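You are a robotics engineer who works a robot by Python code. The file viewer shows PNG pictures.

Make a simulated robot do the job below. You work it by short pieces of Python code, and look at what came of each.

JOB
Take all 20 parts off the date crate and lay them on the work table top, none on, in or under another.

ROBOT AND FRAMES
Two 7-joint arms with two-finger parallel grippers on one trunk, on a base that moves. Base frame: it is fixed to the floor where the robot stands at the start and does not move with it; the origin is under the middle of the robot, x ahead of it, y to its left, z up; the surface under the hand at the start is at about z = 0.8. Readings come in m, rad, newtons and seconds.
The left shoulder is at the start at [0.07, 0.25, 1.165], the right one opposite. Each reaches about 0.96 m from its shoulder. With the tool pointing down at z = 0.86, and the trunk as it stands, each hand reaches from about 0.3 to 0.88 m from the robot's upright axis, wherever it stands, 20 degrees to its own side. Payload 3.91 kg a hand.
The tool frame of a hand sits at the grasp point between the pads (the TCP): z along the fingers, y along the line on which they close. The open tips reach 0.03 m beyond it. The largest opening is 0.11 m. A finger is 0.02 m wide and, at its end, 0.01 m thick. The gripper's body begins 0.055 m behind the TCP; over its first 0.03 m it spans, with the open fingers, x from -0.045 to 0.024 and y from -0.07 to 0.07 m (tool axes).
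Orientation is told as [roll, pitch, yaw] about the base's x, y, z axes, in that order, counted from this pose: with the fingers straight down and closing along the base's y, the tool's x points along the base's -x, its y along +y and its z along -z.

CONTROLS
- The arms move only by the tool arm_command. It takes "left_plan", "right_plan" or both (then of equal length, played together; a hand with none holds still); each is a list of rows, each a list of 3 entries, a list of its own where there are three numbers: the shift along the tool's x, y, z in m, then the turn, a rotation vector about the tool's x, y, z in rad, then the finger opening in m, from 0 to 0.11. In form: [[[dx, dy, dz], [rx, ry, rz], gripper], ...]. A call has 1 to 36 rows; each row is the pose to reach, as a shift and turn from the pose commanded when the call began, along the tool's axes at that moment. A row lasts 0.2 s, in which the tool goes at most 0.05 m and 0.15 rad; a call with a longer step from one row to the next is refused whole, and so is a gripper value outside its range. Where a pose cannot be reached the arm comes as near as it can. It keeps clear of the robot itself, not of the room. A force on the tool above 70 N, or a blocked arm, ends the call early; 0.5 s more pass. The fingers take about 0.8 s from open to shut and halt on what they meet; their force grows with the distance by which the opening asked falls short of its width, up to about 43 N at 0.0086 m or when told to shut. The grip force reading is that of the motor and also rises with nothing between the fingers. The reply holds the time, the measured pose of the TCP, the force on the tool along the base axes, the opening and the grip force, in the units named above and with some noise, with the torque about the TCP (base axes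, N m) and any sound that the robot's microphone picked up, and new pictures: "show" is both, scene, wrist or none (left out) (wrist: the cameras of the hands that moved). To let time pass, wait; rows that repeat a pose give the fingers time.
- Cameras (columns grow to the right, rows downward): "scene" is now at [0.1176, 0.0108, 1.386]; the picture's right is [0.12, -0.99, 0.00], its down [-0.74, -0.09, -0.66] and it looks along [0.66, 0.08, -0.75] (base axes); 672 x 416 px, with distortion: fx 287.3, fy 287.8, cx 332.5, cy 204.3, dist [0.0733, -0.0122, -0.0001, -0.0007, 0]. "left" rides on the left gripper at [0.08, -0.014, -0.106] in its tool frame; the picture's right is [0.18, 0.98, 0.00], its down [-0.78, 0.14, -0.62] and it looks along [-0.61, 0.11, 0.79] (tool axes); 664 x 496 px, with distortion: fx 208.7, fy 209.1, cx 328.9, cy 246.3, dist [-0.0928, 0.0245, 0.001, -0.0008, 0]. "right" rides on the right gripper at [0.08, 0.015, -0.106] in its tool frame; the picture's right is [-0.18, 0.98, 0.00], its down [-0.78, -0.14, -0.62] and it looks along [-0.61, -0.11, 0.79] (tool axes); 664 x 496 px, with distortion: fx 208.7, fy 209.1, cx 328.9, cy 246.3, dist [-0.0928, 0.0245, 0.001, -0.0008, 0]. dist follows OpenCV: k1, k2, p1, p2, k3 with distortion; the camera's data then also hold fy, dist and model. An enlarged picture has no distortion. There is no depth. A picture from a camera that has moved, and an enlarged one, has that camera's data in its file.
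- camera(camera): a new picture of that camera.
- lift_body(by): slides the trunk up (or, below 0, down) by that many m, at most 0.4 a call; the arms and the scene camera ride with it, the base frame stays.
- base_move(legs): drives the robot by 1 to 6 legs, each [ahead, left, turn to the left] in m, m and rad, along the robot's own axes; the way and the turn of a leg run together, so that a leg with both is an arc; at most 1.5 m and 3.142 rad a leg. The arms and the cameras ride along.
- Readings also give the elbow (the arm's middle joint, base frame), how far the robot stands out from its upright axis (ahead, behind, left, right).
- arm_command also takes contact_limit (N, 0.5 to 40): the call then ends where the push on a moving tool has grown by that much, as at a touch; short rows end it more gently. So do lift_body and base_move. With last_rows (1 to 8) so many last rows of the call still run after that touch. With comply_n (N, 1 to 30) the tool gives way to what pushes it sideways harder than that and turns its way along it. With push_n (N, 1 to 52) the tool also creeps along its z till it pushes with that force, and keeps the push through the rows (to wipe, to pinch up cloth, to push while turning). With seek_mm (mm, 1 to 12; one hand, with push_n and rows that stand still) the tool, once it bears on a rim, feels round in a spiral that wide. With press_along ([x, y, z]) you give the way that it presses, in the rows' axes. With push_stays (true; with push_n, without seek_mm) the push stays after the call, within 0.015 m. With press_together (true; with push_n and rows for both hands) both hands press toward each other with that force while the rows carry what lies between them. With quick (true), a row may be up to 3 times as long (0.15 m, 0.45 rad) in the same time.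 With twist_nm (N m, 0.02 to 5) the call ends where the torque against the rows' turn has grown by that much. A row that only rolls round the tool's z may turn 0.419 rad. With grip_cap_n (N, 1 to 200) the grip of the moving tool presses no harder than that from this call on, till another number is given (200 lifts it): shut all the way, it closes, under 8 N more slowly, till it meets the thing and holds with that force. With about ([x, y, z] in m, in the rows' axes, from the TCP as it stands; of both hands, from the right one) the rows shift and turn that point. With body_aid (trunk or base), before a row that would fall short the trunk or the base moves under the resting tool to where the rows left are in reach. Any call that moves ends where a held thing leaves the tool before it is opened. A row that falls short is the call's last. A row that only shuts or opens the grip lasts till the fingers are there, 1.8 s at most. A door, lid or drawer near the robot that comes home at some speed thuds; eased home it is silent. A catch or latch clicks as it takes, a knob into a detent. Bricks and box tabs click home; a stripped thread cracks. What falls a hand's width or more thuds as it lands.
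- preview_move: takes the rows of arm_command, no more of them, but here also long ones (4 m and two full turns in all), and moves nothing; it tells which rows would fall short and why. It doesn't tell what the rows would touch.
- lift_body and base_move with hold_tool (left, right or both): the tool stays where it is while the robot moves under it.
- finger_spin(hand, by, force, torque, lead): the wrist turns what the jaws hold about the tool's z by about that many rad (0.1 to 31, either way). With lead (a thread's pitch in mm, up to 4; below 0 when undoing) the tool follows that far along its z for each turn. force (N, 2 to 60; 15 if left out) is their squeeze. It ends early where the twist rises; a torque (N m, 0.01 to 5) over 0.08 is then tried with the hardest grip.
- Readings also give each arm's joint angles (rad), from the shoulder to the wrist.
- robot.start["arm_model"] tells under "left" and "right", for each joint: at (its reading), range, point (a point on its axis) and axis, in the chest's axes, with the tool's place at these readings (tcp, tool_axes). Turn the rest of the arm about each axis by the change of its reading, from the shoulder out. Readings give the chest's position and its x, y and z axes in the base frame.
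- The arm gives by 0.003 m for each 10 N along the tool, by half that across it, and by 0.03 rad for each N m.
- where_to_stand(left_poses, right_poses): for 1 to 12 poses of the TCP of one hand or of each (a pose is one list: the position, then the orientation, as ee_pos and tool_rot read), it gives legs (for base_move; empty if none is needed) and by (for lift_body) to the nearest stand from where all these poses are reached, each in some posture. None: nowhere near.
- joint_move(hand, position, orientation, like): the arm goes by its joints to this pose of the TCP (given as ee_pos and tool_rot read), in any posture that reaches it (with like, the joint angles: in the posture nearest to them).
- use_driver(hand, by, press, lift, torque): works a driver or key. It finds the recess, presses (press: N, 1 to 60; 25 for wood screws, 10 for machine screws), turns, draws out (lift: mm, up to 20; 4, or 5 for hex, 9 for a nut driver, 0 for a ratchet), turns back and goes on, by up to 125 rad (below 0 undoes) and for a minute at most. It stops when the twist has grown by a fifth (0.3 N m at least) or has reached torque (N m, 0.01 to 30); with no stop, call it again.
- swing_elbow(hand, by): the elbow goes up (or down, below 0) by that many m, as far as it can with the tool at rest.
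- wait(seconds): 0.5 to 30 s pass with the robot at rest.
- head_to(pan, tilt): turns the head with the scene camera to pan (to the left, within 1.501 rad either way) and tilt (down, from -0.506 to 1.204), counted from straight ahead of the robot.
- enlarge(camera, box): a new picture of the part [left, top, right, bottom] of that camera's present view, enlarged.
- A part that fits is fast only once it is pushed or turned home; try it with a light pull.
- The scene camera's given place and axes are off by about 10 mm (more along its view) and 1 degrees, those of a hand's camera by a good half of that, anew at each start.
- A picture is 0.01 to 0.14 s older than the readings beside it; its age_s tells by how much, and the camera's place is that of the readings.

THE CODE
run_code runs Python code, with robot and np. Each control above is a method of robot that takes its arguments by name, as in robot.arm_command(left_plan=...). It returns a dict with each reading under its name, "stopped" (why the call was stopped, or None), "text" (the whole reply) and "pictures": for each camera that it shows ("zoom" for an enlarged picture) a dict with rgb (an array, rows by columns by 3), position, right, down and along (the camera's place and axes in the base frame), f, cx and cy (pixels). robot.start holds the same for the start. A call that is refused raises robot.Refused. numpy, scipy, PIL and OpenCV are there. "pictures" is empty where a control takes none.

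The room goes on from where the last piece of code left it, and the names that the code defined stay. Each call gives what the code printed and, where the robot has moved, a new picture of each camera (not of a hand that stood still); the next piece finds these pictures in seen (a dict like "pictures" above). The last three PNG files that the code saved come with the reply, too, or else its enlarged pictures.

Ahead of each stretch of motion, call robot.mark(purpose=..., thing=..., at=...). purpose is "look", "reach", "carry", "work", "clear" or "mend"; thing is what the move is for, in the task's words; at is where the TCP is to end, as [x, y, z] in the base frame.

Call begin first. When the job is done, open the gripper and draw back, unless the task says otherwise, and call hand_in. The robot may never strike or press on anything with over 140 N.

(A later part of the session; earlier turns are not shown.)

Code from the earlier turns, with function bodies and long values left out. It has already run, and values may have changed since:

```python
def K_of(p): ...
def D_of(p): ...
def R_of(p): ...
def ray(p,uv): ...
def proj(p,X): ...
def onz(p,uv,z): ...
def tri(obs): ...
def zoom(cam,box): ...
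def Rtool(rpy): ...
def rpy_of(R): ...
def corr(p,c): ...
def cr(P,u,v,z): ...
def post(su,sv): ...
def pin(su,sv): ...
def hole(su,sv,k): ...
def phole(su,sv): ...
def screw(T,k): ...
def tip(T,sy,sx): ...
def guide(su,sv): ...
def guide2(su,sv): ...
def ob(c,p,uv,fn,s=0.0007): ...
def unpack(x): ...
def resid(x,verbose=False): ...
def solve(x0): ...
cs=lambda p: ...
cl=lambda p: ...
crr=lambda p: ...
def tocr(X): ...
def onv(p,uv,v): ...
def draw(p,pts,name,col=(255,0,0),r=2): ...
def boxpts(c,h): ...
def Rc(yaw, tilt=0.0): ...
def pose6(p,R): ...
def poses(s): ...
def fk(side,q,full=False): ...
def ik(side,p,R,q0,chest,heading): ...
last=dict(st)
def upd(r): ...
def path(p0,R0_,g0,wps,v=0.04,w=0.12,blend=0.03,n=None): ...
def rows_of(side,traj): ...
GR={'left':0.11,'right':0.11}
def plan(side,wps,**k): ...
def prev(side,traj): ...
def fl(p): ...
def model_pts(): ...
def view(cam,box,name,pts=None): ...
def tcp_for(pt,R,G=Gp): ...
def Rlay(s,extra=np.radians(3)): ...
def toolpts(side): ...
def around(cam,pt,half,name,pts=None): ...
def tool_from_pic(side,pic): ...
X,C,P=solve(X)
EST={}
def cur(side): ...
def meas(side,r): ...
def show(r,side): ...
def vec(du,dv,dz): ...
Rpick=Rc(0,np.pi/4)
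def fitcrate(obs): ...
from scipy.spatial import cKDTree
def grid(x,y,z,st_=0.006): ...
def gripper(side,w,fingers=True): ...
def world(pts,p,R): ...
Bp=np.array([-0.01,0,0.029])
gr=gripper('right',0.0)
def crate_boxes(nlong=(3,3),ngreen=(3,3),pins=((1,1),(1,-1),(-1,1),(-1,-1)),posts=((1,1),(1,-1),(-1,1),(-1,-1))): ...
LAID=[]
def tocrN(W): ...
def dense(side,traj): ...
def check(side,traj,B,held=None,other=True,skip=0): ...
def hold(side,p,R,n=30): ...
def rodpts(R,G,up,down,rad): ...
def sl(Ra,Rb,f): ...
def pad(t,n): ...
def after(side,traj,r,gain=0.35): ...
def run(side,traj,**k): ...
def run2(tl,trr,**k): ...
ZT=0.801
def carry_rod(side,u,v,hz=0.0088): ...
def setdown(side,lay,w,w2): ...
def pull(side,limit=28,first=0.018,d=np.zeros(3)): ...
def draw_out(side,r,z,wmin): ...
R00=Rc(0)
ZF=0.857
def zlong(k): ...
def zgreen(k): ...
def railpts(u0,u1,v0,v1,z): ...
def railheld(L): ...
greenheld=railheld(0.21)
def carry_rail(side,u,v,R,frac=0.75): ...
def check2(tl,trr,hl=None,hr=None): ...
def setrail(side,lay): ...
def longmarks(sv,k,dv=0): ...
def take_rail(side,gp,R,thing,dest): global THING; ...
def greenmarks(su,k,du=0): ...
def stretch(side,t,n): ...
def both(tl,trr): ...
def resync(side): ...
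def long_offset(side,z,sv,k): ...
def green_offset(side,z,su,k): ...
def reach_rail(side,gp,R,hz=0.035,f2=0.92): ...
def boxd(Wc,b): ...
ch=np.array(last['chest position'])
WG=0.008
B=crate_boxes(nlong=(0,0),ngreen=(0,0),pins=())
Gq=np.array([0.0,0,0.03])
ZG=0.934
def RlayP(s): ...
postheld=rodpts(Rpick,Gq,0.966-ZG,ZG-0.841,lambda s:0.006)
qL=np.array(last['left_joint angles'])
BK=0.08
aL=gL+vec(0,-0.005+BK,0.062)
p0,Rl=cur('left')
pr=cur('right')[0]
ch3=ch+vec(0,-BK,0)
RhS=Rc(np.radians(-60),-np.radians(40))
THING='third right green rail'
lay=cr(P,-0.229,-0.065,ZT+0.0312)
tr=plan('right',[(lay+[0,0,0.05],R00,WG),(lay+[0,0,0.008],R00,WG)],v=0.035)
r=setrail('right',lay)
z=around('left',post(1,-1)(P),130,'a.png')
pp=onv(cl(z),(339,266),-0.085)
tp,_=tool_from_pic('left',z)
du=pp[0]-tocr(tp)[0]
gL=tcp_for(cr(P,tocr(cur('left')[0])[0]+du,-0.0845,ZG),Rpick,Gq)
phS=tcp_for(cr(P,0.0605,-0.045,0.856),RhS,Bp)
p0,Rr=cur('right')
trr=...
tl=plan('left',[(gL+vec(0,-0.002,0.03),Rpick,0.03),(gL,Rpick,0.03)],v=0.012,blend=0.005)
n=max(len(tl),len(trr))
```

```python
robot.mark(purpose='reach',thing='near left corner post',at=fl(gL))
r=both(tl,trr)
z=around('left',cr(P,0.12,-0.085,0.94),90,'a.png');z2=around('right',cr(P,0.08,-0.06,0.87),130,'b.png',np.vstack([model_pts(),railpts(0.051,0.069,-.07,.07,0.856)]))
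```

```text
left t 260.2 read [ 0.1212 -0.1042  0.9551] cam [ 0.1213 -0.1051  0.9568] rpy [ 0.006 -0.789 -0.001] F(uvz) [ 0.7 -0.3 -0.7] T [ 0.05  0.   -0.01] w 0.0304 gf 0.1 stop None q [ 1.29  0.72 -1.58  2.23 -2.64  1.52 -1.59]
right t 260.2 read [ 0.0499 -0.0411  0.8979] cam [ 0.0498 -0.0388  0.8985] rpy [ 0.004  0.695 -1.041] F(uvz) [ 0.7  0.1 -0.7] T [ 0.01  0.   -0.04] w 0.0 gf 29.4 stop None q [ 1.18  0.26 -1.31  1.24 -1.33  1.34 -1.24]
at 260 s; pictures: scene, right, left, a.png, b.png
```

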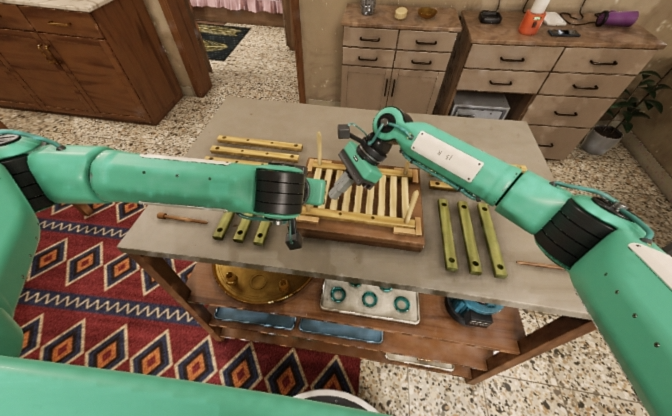

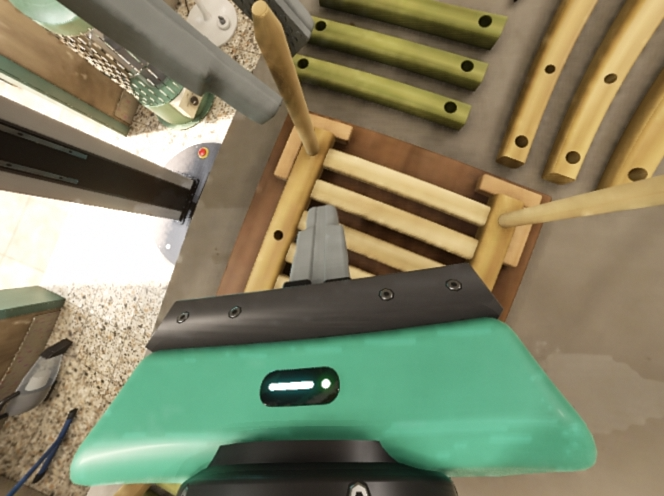

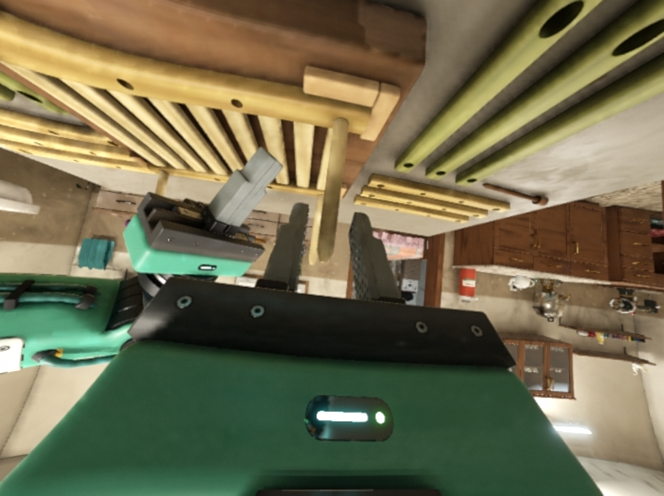

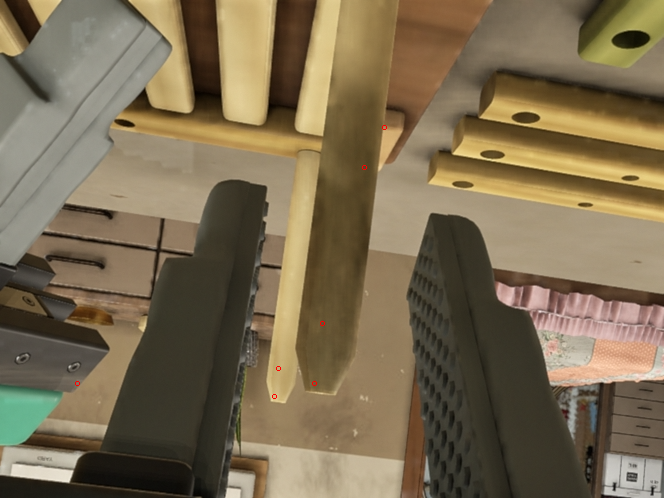

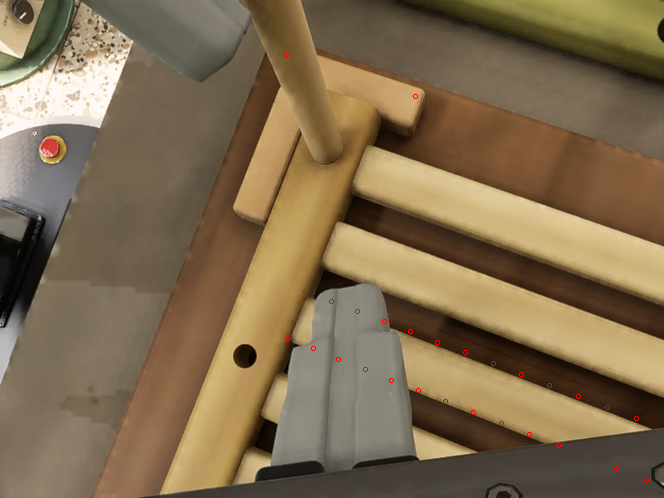

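```python
phS=tcp_for(cr(P,0.0595,-0.045,0.856),RhS,Bp)
robot.mark(purpose='work',thing='hold the date crate floor down',at=fl(phS))
r=hold('right',phS+vec(0,0,0.002),RhS,33);pm,Rm=show(r,'left')
d_=tocr(gL)-tocr(pm);print('left shift',d_)
robot.mark(purpose='work',thing='pull the near left corner post',at=fl(gL+[0,0,0.04]))
r=pull('left',limit=24,first=0.02,d=vec(0,d_[1],0));show(r,'right')
z=around('left',cr(P,0.12,-0.085,0.90),130,'a.png',world(postheld[::3],*cur('left')));z2=view('scene',[285,150,435,250],'b.png')
```

```text
right t 261.2 read [ 0.0477 -0.0402  0.8809] cam [ 0.049  -0.0388  0.8826] rpy [ 0.015  0.708 -1.032] F(uvz) [-3.  -2.7 31.6] T [0.3  0.22 0.06] w 0.0 gf 29.7 stop None q [ 1.16  0.25 -1.31  1.2  -1.33  1.32 -1.29]
   off by [-0.0016  0.     -0.0049]
left t 261.2 read [ 0.1198 -0.1068  0.9571] cam [ 0.1214 -0.1058  0.9574] rpy [ 0.006 -0.791 -0.001] F(uvz) [-0.4  0.  -0.7] T [ 0.03  0.04 -0.01] w 0.0304 gf 0.0 stop None q [ 1.29  0.72 -1.58  2.22 -2.64  1.51 -1.59]
left shift [ 0.0001  0.0006 -0.0021]
left t 262.6 read [ 0.1212 -0.104   0.9572] cam [ 0.1203 -0.1066  0.9571] rpy [-0.006 -0.783  0.007] F(uvz) [-0.3 -1.5  1.3] T [0.06 0.04 0.  ] w 0.0104 gf 42.6 stop None q [ 1.29  0.72 -1.57  2.22 -2.62  1.5  -1.59]
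left t 263.8 read [ 0.1209 -0.1035  0.9752] cam [ 0.1221 -0.1038  0.9761] rpy [-0.001 -0.791 -0.005] F(uvz) [ 0.2 -0.4 -0.2] T [ 0.02  0.03 -0.03] w 0.0104 gf 42.9 stop None q [ 1.32  0.73 -1.55  2.23 -2.59  1.51 -1.61]
    ['heard: pop']
right t 263.8 read [ 0.0477 -0.0399  0.8808] cam [ 0.0483 -0.0382  0.8814] rpy [ 0.006  0.715 -1.034] F(uvz) [-4.  -3.1 33. ] T [0.33 0.23 0.05] w 0.0 gf 28.9 stop None q [ 1.16  0.24 -1.31  1.19 -1.32  1.33 -1.29]
    ['heard: pop']
at 264 s; pictures: scene, right, left, a.png, b.png
```

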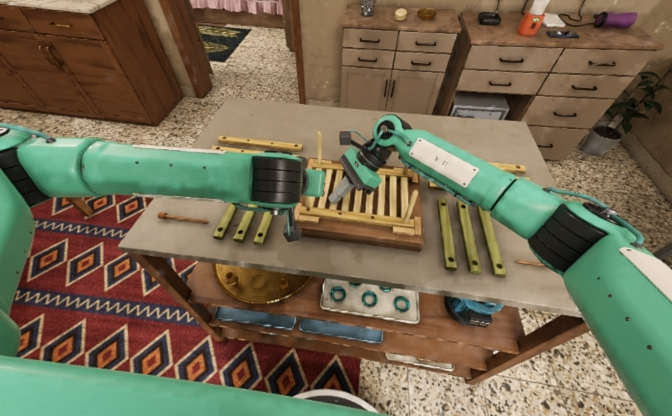

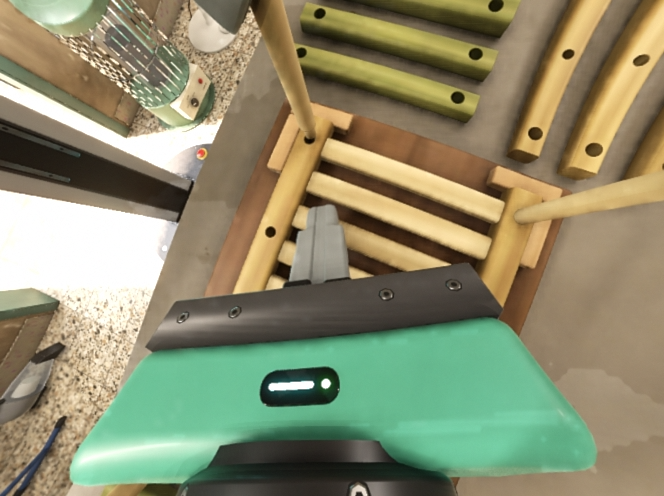

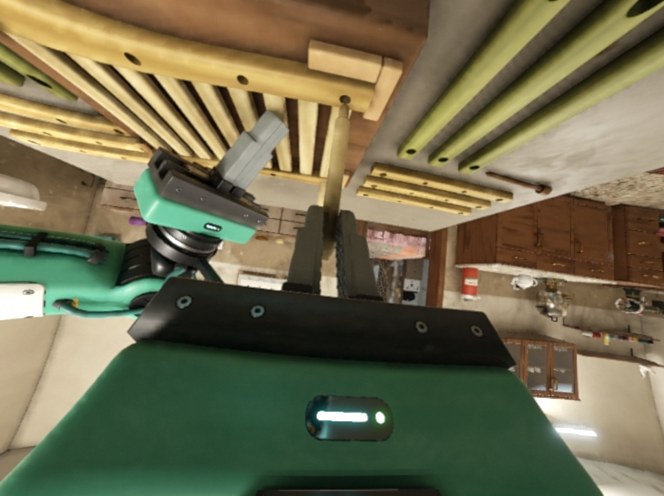

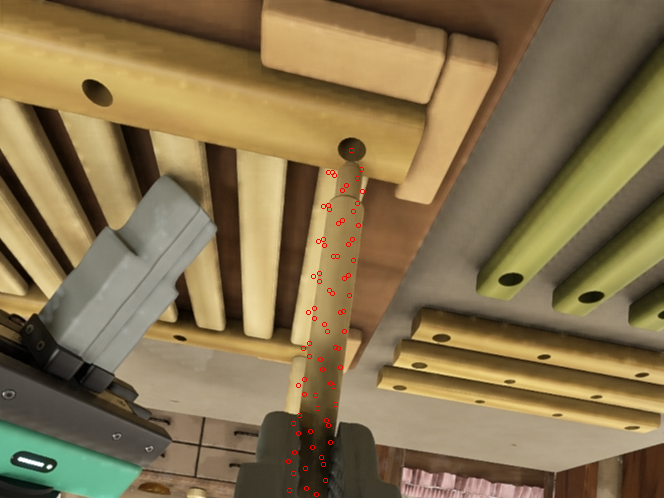

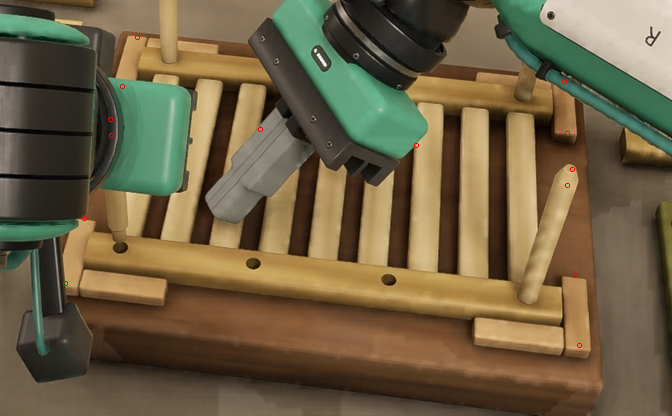

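```python
ch=np.array(last['chest position'])
postsB=[b for b in crate_boxes((0,0),(0,0),(),((1,1),(-1,1),(-1,-1))) if b[0].startswith('post')]
gp=tcp_for(cr(P,0.12,0.085,ZG),Rpick,Gq)
sw=cKDTree(np.vstack([world(gripper('left',0.03),gp+[0,0,dz],Rpick) for dz in np.arange(0,0.07,0.01)]));res=[]
for hu,hv in((0.02,.085),(0.035,.085),(0.05,.085),(0.065,.085),(0.03,.055)):
    for yaw in(-100,-90,-75,-60):
        for tilt in(30,35,40,45):
            R=Rc(np.radians(yaw),-np.radians(tilt));p=tcp_for(cr(P,hu,hv,ZF),R,Bp);W=world(gr[::2],p,R);Wc=tocrN(W)
            dp=min(boxd(Wc,b) for b in postsB);dd=sw.query(W)[0].min()
            res.append((round(min(dp,dd),3),hu,hv,yaw,tilt,round(dd,3),round(dp,3)))
for x_ in sorted(res,reverse=True)[:8]:
    R=Rc(np.radians(x_[3]),-np.radians(x_[4]));q,e,er=ik('right',tcp_for(cr(P,x_[1],x_[2],ZF),R,Bp),R,np.array(last['right_joint angles']),ch,P['yaw'])
    print([float(a) for a in x_],q.round(2),round(e,4))
```

```text
[0.025, 0.065, 0.085, -60.0, 45.0, 0.026, 0.025] [ 1.33 -0.2  -1.22  0.12 -1.23  1.57 -1.84] 0.0004
[0.017, 0.05, 0.085, -60.0, 40.0, 0.019, 0.017] [ 1.3  -0.07 -1.27  0.42 -1.27  1.51 -1.69] 0.0
[0.017, 0.035, 0.085, -100.0, 30.0, 0.017, 0.027] [ 1.26  0.22 -1.37  1.09 -1.6   1.11 -0.62] 0.0
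[0.017, 0.02, 0.085, -90.0, 30.0, 0.024, 0.017] [ 1.27  0.22 -1.36  1.03 -1.5   1.18 -0.87] 0.0
[0.016, 0.02, 0.085, -100.0, 30.0, 0.029, 0.016] [ 1.26  0.25 -1.36  1.12 -1.6   1.11 -0.63] 0.0
[0.015, 0.05, 0.085, -100.0, 35.0, 0.015, 0.024] [ 1.23  0.22 -1.34  1.1  -1.58  1.04 -0.65] 0.0
[0.015, 0.035, 0.085, -90.0, 35.0, 0.024, 0.015] [ 1.24  0.21 -1.33  1.02 -1.46  1.13 -0.91] 0.0
[0.013, 0.065, 0.085, -60.0, 40.0, 0.013, 0.031] [ 1.31 -0.12 -1.27  0.34 -1.27  1.51 -1.71] 0.0
at 264 s; pictures: none, as the robot has not moved
```

```python
def carry_post(side,u,v):
    s=1 if side=='left' else -1;p0,R=cur(side);Rl=RlayP(s)
    lay=tcp_for(cr(P,u,v,ZT+0.007),Rl,Gq);d=tocr(lay)-tocr(p0)
    return lay,plan(side,[(p0+vec(s*0.008,0,0.03),R,0.0),(p0+vec(0.55*d[0],0.55*d[1],0.01),sl(R,Rl,0.6),0.0),(lay+vec(-s*0.01,0,0.06),Rl,0.0),(lay+[0,0,0.008],Rl,0.0)],blend=0.02)
def RhF(s): return Rc(s*np.radians(93),-np.radians(31))
EST['right']=(EST['right'][0]-[0,0,0.022],EST['right'][1])
B=crate_boxes((0,0),(0,0),(),((1,1),(-1,1),(-1,-1)))
lay,tl=carry_post('left',0.475,-0.067)
phF=tcp_for(cr(P,0.03,0.0858,ZF),RhF(-1),Bp);pr=cur('right')[0]
trr=plan('right',[(pr+vec(0,0,0.06),RhS,0.0),(phF+vec(0,-0.01,0.04),RhF(-1),0.0),(phF+[0,0,0.018],RhF(-1),0.0)],v=0.02,blend=0.015)
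check('left',tl,B,held=postheld,other=False);check('right',trr,B,other=False,skip=2);n=max(len(tl),len(trr));d=check2(stretch('left',tl,n),stretch('right',trr,n),hl=postheld)
```

```text
rows 22 {'hand-table': (0.009, 21.5), 'held-table': (0.009, 21.5), 'held-floor': (0.013, 0.0), 'hand-pinA': (0.029, 21.5), 'held-jig': (0.029, 0.0)}
rows 12 {'hand-floor': (0.014, 2.0), 'hand-jig': (0.03, 2.0)}
hands apart (0.056, 0.0)
every row is in reach
at 264 s; pictures: scene
```

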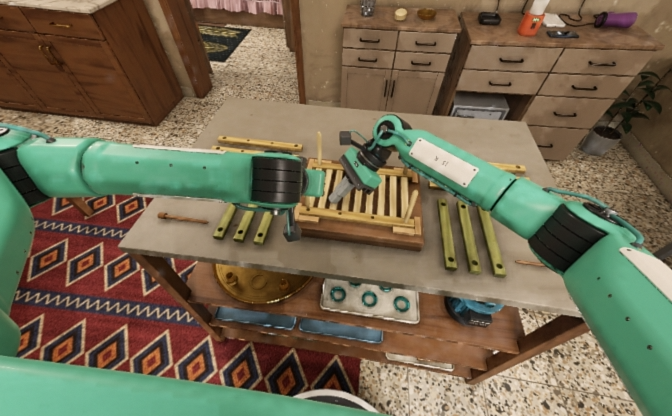

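```python
THING='near left corner post';robot.mark(purpose='carry',thing=THING,at=fl(lay))
r=both(tl,trr)
z=around('scene',cr(P,0.44,-0.06,0.81),70,'a.png',world(postheld[::8],*cur('left')))
```

```text
left t 269.3 read [ 0.4942 -0.0652  0.8355] cam [ 0.4969 -0.0659  0.8372] rpy [0.002 0.771 1.571] F(uvz) [-0.3  0.2 -0.1] T [-0.01 -0.01  0.01] w 0.0098 gf 43.1 stop None q [ 0.94  1.1  -1.19  1.09 -0.93  1.4  -1.81]
right t 269.3 read [0.0249 0.0847 0.9041] cam [0.0227 0.0855 0.9055] rpy [ 0.     0.541 -1.622] F(uvz) [-0.6  0.6  0.9] T [-0.02 -0.01  0.02] w 0.0 gf 29.5 stop None q [ 1.29  0.2  -1.35  1.   -1.5   1.17 -0.83]
at 269 s; pictures: scene, right, left, a.png
```

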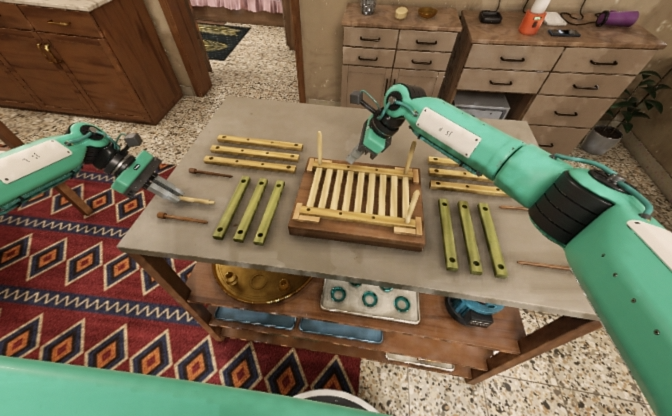

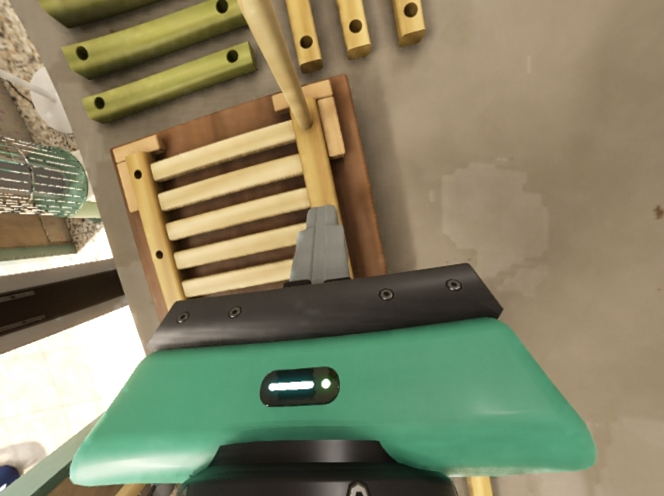

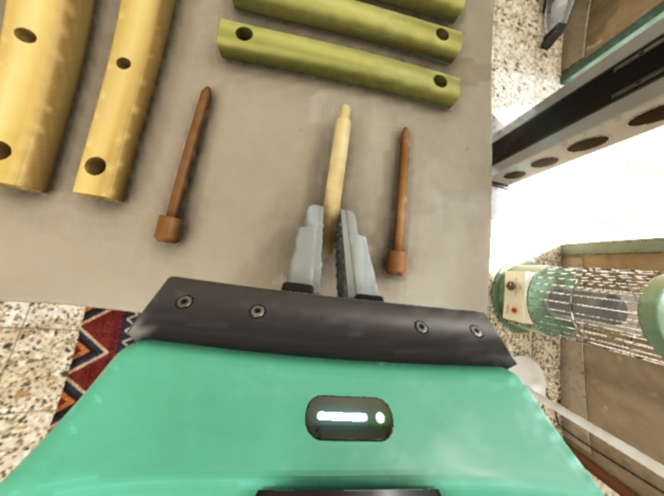

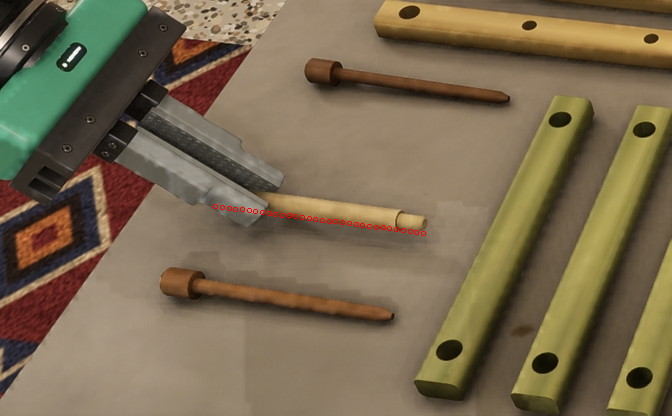

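```python
r=setdown('left',lay,0.0115,0.028)
z=around('left',cr(P,0.44,-0.067,0.81),120,'a.png')
```

```text
left t 270.8 read [ 0.4941 -0.0682  0.8286] cam [ 0.4954 -0.0678  0.8284] rpy [0.002 0.771 1.571] F(uvz) [0.1 0.3 0.4] T [0.01 0.04 0.02] w 0.0098 gf 43.3 stop stopped in row 5 (left hand): the force on the tool changed by as much as was asked; the commanded pose now lies on the row's line, as far along as the tool got q [ 0.93  1.1  -1.19  1.08 -0.93  1.39 -1.82]
    ["stopped in row 5 (left hand): the force on the tool changed by as much as was asked; the commanded pose now lies on the row's line, as far along as the tool got"]
   off by [-0.0013 -0.001   0.0031]
   set at dz -0.0009084334161210128
left t 272.2 read [ 0.4951 -0.0676  0.8298] cam [ 0.4968 -0.0676  0.8314] rpy [0.001 0.775 1.571] F(uvz) [ 0.7 -0.2  0.5] T [0.01 0.02 0.02] w 0.0282 gf 0.0 stop None q [ 0.93  1.1  -1.19  1.08 -0.93  1.4  -1.82]
at 272 s; pictures: scene, left, a.png
```

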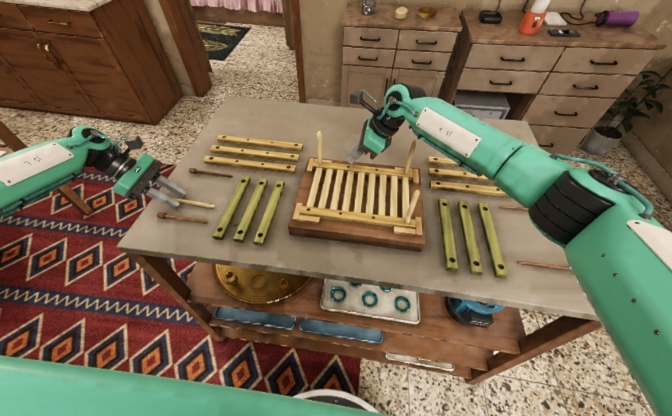

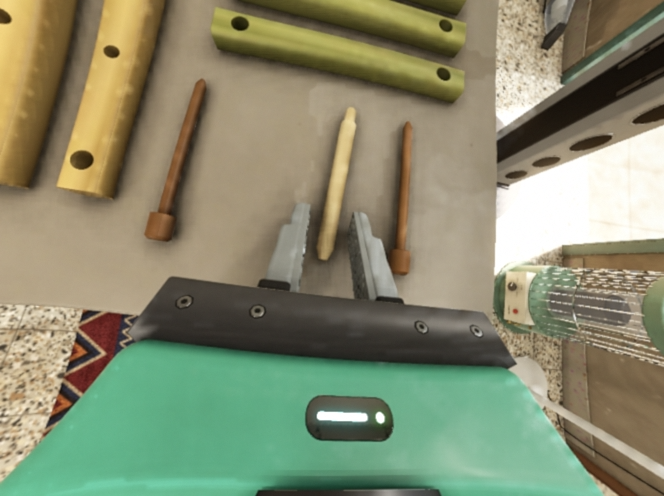

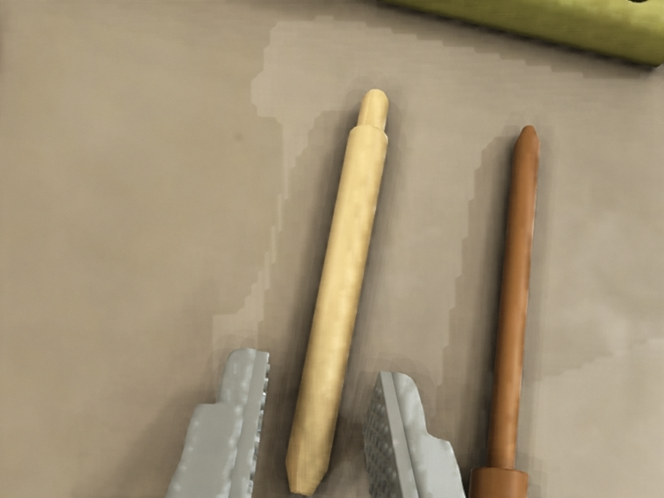

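```python
LAID.append(('postA',(.38,.51),(-.076,-.060),(.8,.813)))
def reach_post(side,gp):
    s=1 if side=='left' else -1;p0,R=cur(side);b=tocr(gp);a=tocr(p0)
    return plan(side,[(p0+vec(0,0,0.055),R,GR[side]),(cr(P,s*0.33,(a[1]+b[1])/2,1.02),sl(R,Rpick,0.55),0.03),(gp+vec(s*0.03,-0.012,0.075),Rpick,0.03),(gp+vec(0,-0.003,0.045),Rpick,0.03)],blend=0.025)
gL=tcp_for(cr(P,0.1206,0.0855,ZG),Rpick,Gq)
tl=reach_post('left',gL);check('left',tl,B,skip=1);prev('left',tl+[(gL,Rpick,.03)])
```

```text
rows 22 {'hand-post11': (0.011, 21.5), 'hand-postA': (0.023, 1.0), 'hand-pinA': (0.027, 1.0), 'hand-other': (0.029, 21.5)}
every row is in reach
at 272 s; pictures: scene
```

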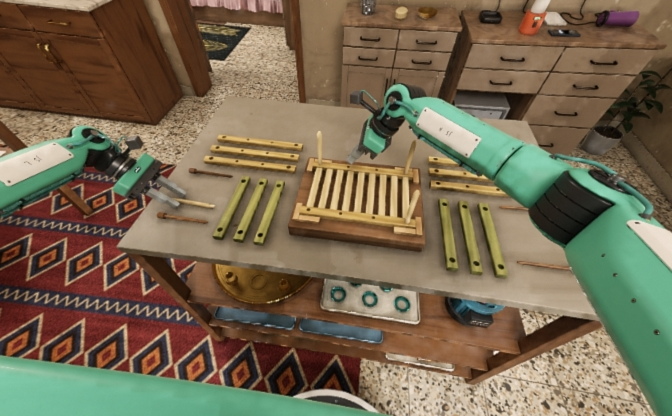

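```python
robot.mark(purpose='reach',thing='far left corner post',at=fl(gL))
r=run('left',tl)
robot.mark(purpose='work',thing='hold the date crate floor down',at=fl(phF))
pm,Rm=show(r,'right');EST['right']=(pm,EST['right'][1])
r=hold('right',phF+vec(0,0,0.002),RhF(-1),34);pm,Rm=show(r,'left');EST['left']=(pm,sl(EST['left'][1],Rm,0.5))
z=around('left',post(1,1)(P),90,'a.png');z2=around('right',cr(P,0.08,0.085,0.9),140,'b.png')
```

```text
left t 277.1 read [0.121  0.0629 1.0016] cam [0.1211 0.0634 1.0015] rpy [-0.008 -0.784  0.009] F(uvz) [ 0.3  0.5 -0.6] T [0.01 0.02 0.03] w 0.0295 gf 0.0 stop None q [ 1.38  0.6  -1.46  1.74 -2.45  1.28 -1.9 ]
right t 277.1 read [0.0251 0.0846 0.9043] cam [0.0228 0.0854 0.9058] rpy [ 0.     0.541 -1.622] F(uvz) [0.1 0.4 0.6] T [ 0.01 -0.02  0.02] w 0.0 gf 29.5 stop None q [ 1.28  0.2  -1.35  1.   -1.5   1.17 -0.83]
right t 278.2 read [0.0238 0.0843 0.8862] cam [0.0219 0.0861 0.8869] rpy [ 0.008  0.557 -1.619] F(uvz) [-2.7 -5.  34.2] T [0.13 0.15 0.07] w 0.0 gf 28.7 stop None q [ 1.25  0.18 -1.35  0.96 -1.5   1.14 -0.87]
left t 278.2 read [0.1211 0.0614 1.0025] cam [0.122  0.0607 1.0026] rpy [-0.007 -0.784  0.01 ] F(uvz) [1.2 0.8 0.4] T [-0.    0.01  0.01] w 0.0295 gf 0.0 stop None q [ 1.38  0.6  -1.46  1.73 -2.45  1.28 -1.91]
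at 278 s; pictures: scene, right, left, a.png, b.png
```

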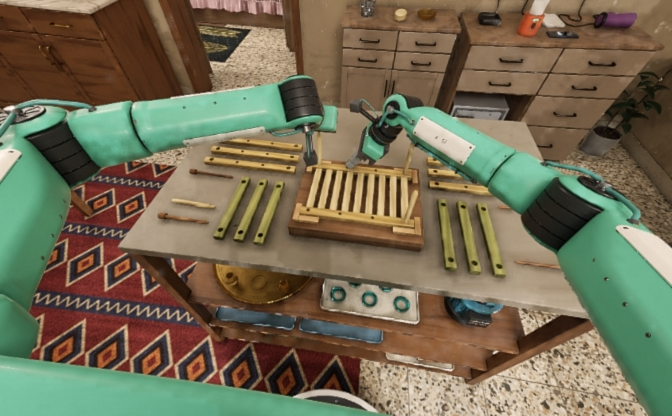

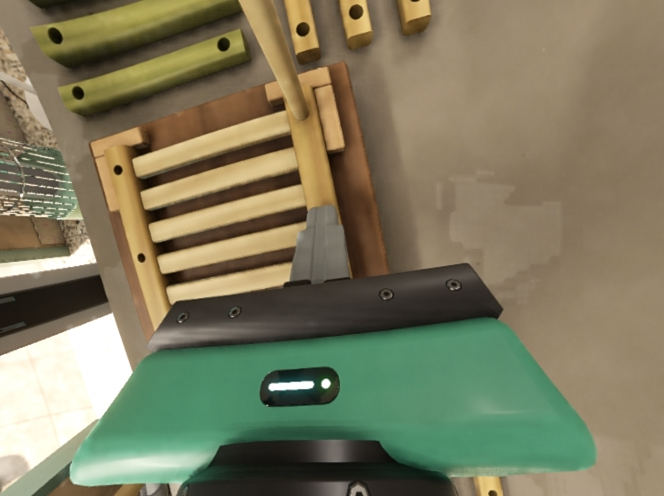

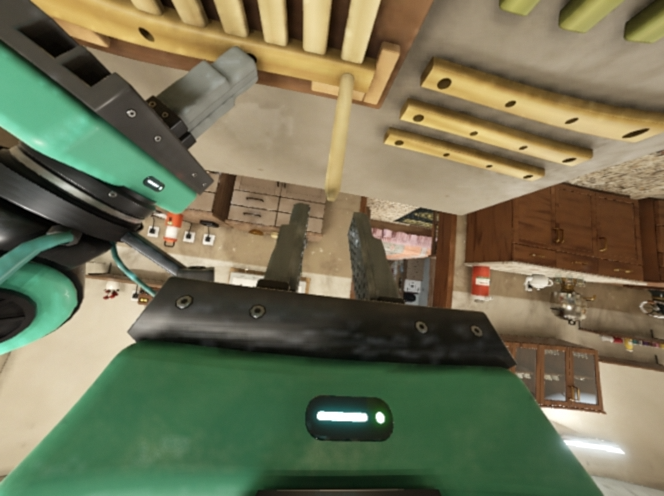

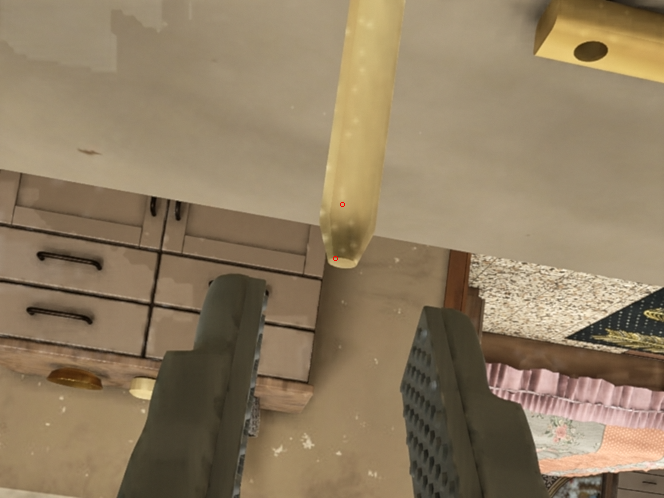

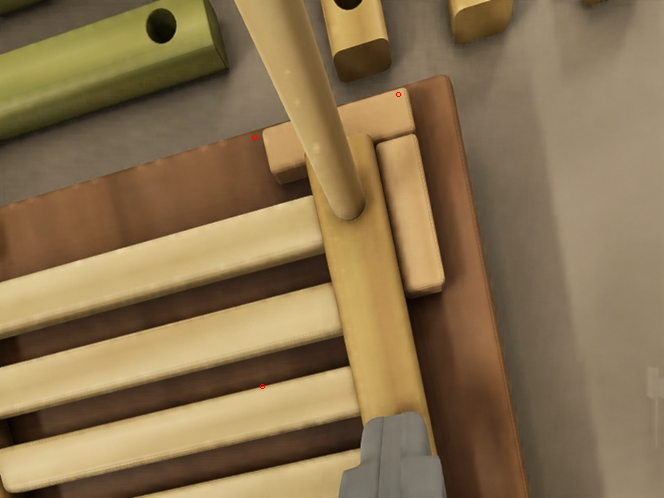

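```python
pp=onv(cl(z),(342,263),0.0855);tp,_=tool_from_pic('left',z);du=pp[0]-tocr(tp)[0];print(pp,tocr(tp),du,'foot',tocr(onz(crr(z2),(347,205),0.857)))
gL=tcp_for(cr(P,tocr(cur('left')[0])[0]+du,0.0858,ZG),Rpick,Gq)
robot.mark(purpose='reach',thing='far left corner post',at=fl(gL))
r=run('left',plan('left',[(gL+vec(0,0,0.02),Rpick,0.03),(gL,Rpick,0.03)],v=0.02,blend=0.005))
robot.mark(purpose='work',thing='pull the far left corner post',at=fl(gL+[0,0,0.04]))
r=pull('left',limit=22,first=0.02);show(r,'right')
z=around('left',cr(P,0.12,0.085,0.90),130,'a.png',world(postheld[::3],*cur('left')));z2=view('scene',[285,130,435,250],'b.png')
```

```text
[0.1215 0.0855 0.9663] [0.122  0.0607 1.0026] -0.00047767413459927355 foot [0.1167 0.0866 0.857 ]
left t 280.2 read [0.1198 0.0681 0.9563] cam [0.1215 0.0672 0.9578] rpy [-0.006 -0.788 -0.001] F(uvz) [-0.5  1.2  0.4] T [-0.04  0.02 -0.01] w 0.0295 gf 0.0 stop None q [ 1.32  0.58 -1.49  1.69 -2.52  1.21 -1.88]
   off by [-0.0004  0.0031  0.0019]
left t 280.8 read [0.1197 0.068  0.9559] cam [0.12   0.0668 0.9565] rpy [-0.003 -0.79  -0.004] F(uvz) [-0.4  1.   0.8] T [-0.05  0.03 -0.02] w 0.0103 gf 42.8 stop None q [ 1.32  0.58 -1.5   1.69 -2.52  1.21 -1.88]
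left t 282.0 read [0.1228 0.0664 0.9757] cam [0.1232 0.0647 0.9766] rpy [-0.004 -0.791 -0.002] F(uvz) [-0.2  0.5  0.4] T [-0.01 -0.02  0.02] w 0.0103 gf 43.3 stop None q [ 1.34  0.59 -1.48  1.71 -2.49  1.23 -1.9 ]
    ['heard: pop']
   off by [ 0.0023 -0.0021 -0.0009]
right t 282.0 read [0.0239 0.0844 0.8861] cam [0.0218 0.0857 0.8869] rpy [ 0.005  0.557 -1.619] F(uvz) [-4.  -5.3 35.1] T [0.15 0.17 0.03] w 0.0 gf 29.5 stop None q [ 1.25  0.18 -1.35  0.95 -1.5   1.14 -0.88]
    ['heard: pop']
at 282 s; pictures: scene, left, a.png, b.png
```

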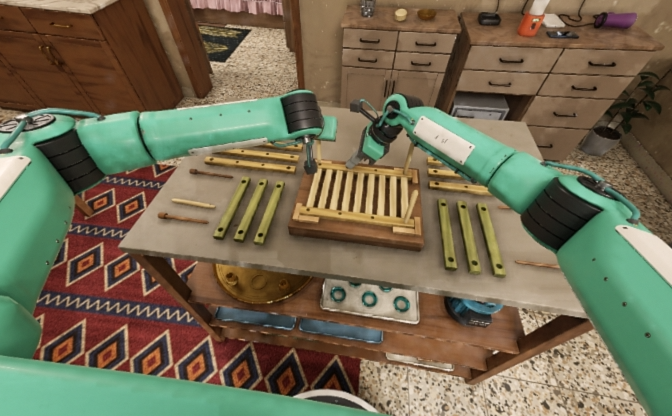

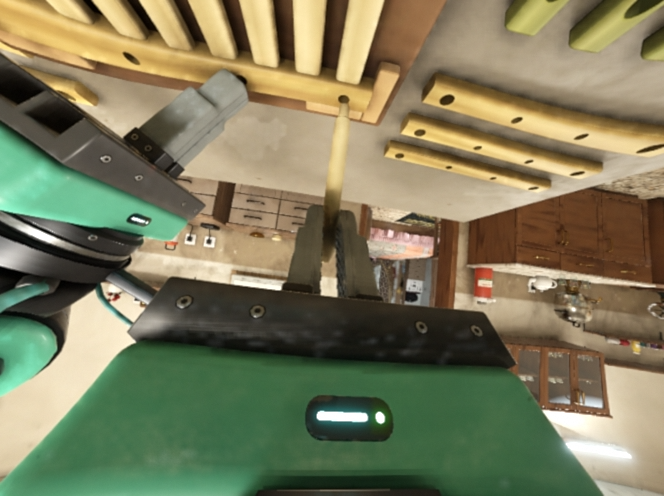

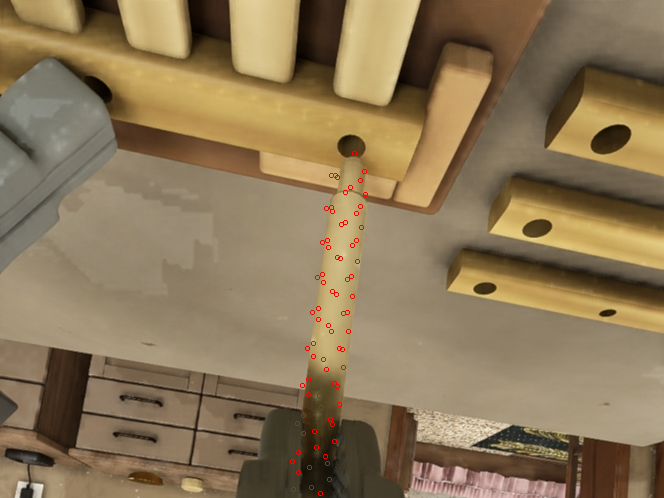

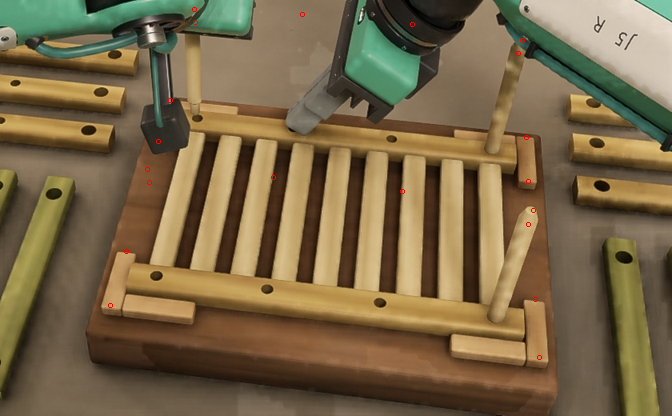

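```python
EST['right']=(EST['right'][0]-[0,0,0.022],EST['right'][1])
B=crate_boxes((0,0),(0,0),(),((-1,1),(-1,-1)))
lay,tl=carry_post('left',0.475,-0.010)
gR=tcp_for(cr(P,-0.119,-0.0848,ZG),Rpick,Gq);pr,Rr=cur('right')
trr=plan('right',[(pr+vec(0,0,0.07),Rr,0.0),(cr(P,-0.02,0.01,1.01),sl(Rr,Rpick,0.35),0.015),(gR+vec(0.02,-0.003,0.075),Rpick,0.03),(gR+vec(0,-0.003,0.045),Rpick,0.03)],blend=0.025)
check('left',tl,B,held=postheld,other=False);check('right',trr,B,other=False,skip=2);n=max(len(tl),len(trr));d=check2(stretch('left',tl,n),stretch('right',trr,n),hl=postheld)
```

```text
rows 22 {'hand-table': (0.009, 21.5), 'held-table': (0.009, 21.5), 'held-floor': (0.014, 0.0), 'hand-pinB': (0.029, 21.5)}
rows 21 {'hand-post-1-1': (0.011, 20.5)}
hands apart (0.023, 2.0)
every row is in reach
at 282 s; pictures: scene
```

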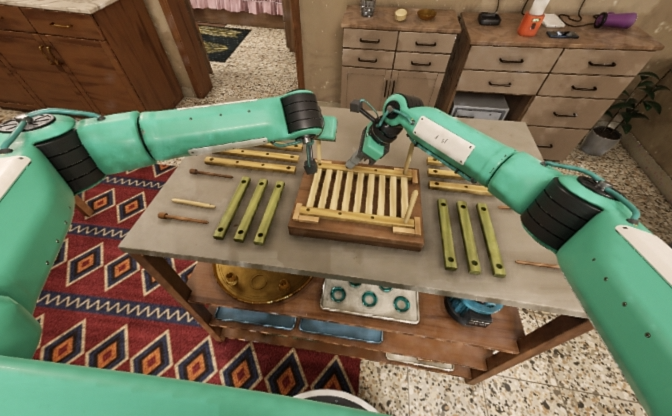

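```python
THING='far left corner post';robot.mark(purpose='carry',thing=THING,at=fl(lay))
r=both(tl,trr)
r=setdown('left',lay,0.0115,0.028)
z=around('left',cr(P,0.44,-0.02,0.81),140,'a.png');z2=around('right',post(-1,-1)(P),90,'b.png')
```

```text
left t 287.6 read [ 0.4933 -0.0099  0.8363] cam [ 0.4939 -0.0094  0.8377] rpy [0.003 0.772 1.574] F(uvz) [-0.  -1.1 -0.5] T [-0.    0.01  0.02] w 0.0103 gf 42.7 stop None q [ 0.97  0.91 -1.04  0.81 -1.09  1.54 -1.83]
right t 287.6 read [-0.1194 -0.1105  1.0009] cam [-0.1174 -0.1122  1.0003] rpy [ 0.    -0.786  0.002] F(uvz) [-0.2 -0.1  0.6] T [-0.04 -0.02  0.01] w 0.0293 gf 0.1 stop None q [ 1.68  0.63 -1.86  2.25 -2.43  1.44 -1.39]
left t 289.2 read [ 0.4944 -0.0116  0.8295] cam [ 0.4952 -0.0119  0.8282] rpy [0.003 0.771 1.574] F(uvz) [-0.2  0.3  0.1] T [-0.02  0.03 -0.03] w 0.0103 gf 42.7 stop stopped in row 5 (left hand): the force on the tool changed by as much as was asked; the commanded pose now lies on the row's line, as far along as the tool got q [ 0.96  0.91 -1.04  0.8  -1.09  1.53 -1.85]
    ["stopped in row 5 (left hand): the force on the tool changed by as much as was asked; the commanded pose now lies on the row's line, as far along as the tool got"]
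   off by [-0.0012 -0.0017  0.0035]
   set at dz -0.0005308888985017246
left t 290.6 read [ 0.495  -0.0109  0.8313] cam [ 0.496  -0.0106  0.8307] rpy [0.008 0.769 1.58 ] F(uvz) [-1.   0.1 -0.8] T [-0.01  0.02  0.  ] w 0.0285 gf 0.1 stop None q [ 0.96  0.91 -1.04  0.8  -1.09  1.53 -1.84]
at 291 s; pictures: scene, right, left, a.png, b.png
```

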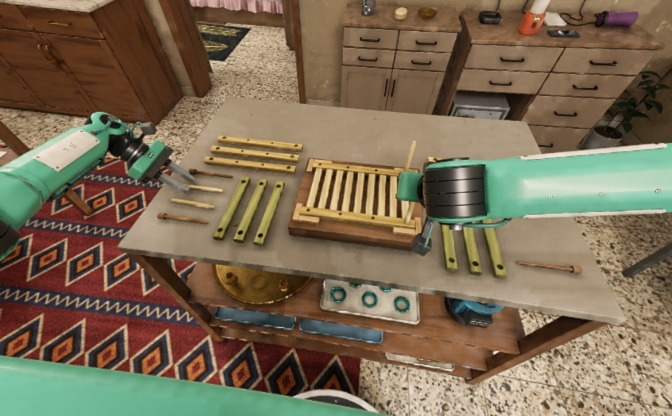

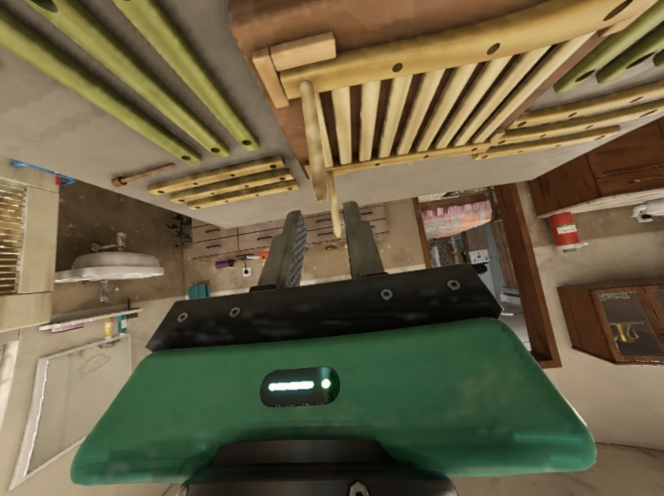

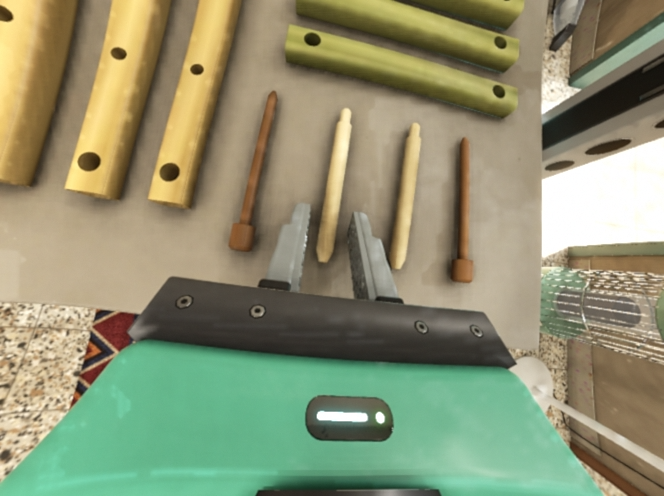

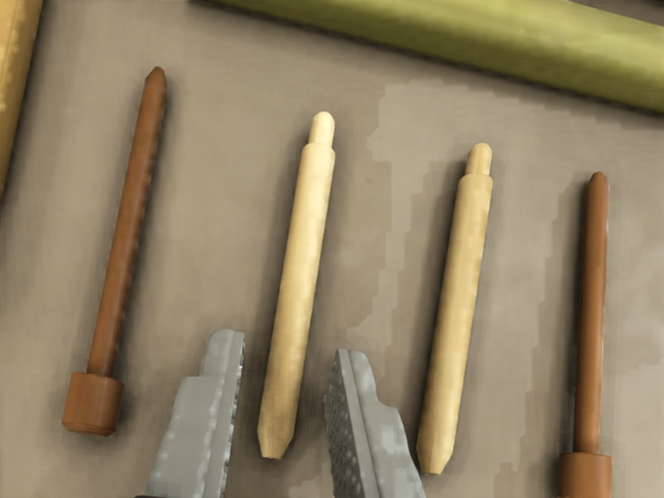

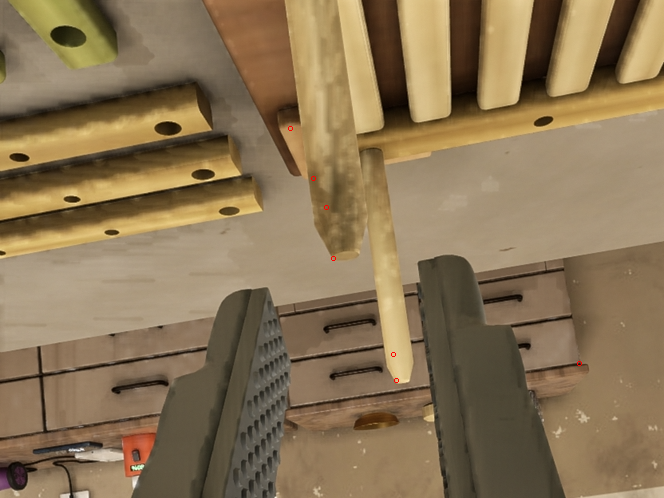

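```python
LAID.append(('postB',(.38,.51),(-.018,-.003),(.8,.813)))
pp=onv(crr(z2),(344,255),-0.0848);tp,_=tool_from_pic('right',z2);du=pp[0]-tocr(tp)[0];print(pp,tocr(tp),du)
gR=tcp_for(cr(P,tocr(cur('right')[0])[0]+du,-0.0848,ZG),Rpick,Gq)
RhSL=Rc(np.radians(60),-np.radians(40));phS=tcp_for(cr(P,-0.0590,-0.045,0.856),RhSL,Bp)
p0,Rl=cur('left')
tl=plan('left',[(p0+vec(0,0,0.06),Rl,0.028),(cr(P,0.33,-0.015,0.95),sl(Rl,RhSL,0.4),0.015),(cr(P,0.02,-0.03,0.96),RhSL,0.0),(phS+vec(0.008,0,0.04),RhSL,0.0),(phS+[0,0,0.014],RhSL,0.0)],blend=0.025)
trr=plan('right',[(gR+vec(0,-0.001,0.025),Rpick,0.03),(gR,Rpick,0.03)],v=0.012,blend=0.005)
check('left',tl,B,other=False,skip=1);check('right',trr,B,other=False);n=max(len(tl),len(trr));d=check2(stretch('left',tl,n),stretch('right',trr,n))
if d>0.03:
    robot.mark(purpose='reach',thing='near right corner post',at=fl(gR))
    r=both(tl,trr)
    z=around('right',cr(P,-0.12,-0.085,0.94),90,'a.png');z2=around('left',cr(P,-0.08,-0.06,0.87),130,'b.png',np.vstack([model_pts(),railpts(-0.069,-0.051,-.07,.07,0.856)]))
```

```text
[-0.1176 -0.0848  0.9651] [-0.1175 -0.1122  1.0003] -0.0001184206726994319
rows 18 {'hand-floor': (0.012, 17.5), 'hand-postB': (0.024, 1.0), 'hand-jig': (0.028, 17.5), 'hand-pinB': (0.029, 1.0)}
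rows 6 {'hand-post-1-1': (0.008, 1.0)}
hands apart (0.054, 16.5)
every row is in reach
left t 295.2 read [-0.0496 -0.0391  0.9004] cam [-0.0493 -0.0373  0.9005] rpy [-0.     0.704  1.05 ] F(uvz) [-0.6  0.1 -0.1] T [-0.01  0.01  0.05] w 0.0002 gf 33.1 stop None q [ 1.14  0.28 -1.24  1.26 -1.35  1.37 -1.25]
right t 295.2 read [-0.1194 -0.1064  0.9551] cam [-0.1189 -0.1089  0.9547] rpy [-0.001 -0.786  0.002] F(uvz) [ 0.5 -0.3  0.7] T [0.01 0.01 0.02] w 0.0293 gf 0.0 stop None q [ 1.6   0.62 -1.91  2.22 -2.54  1.42 -1.35]
at 295 s; pictures: scene, right, left, a.png, b.png
```

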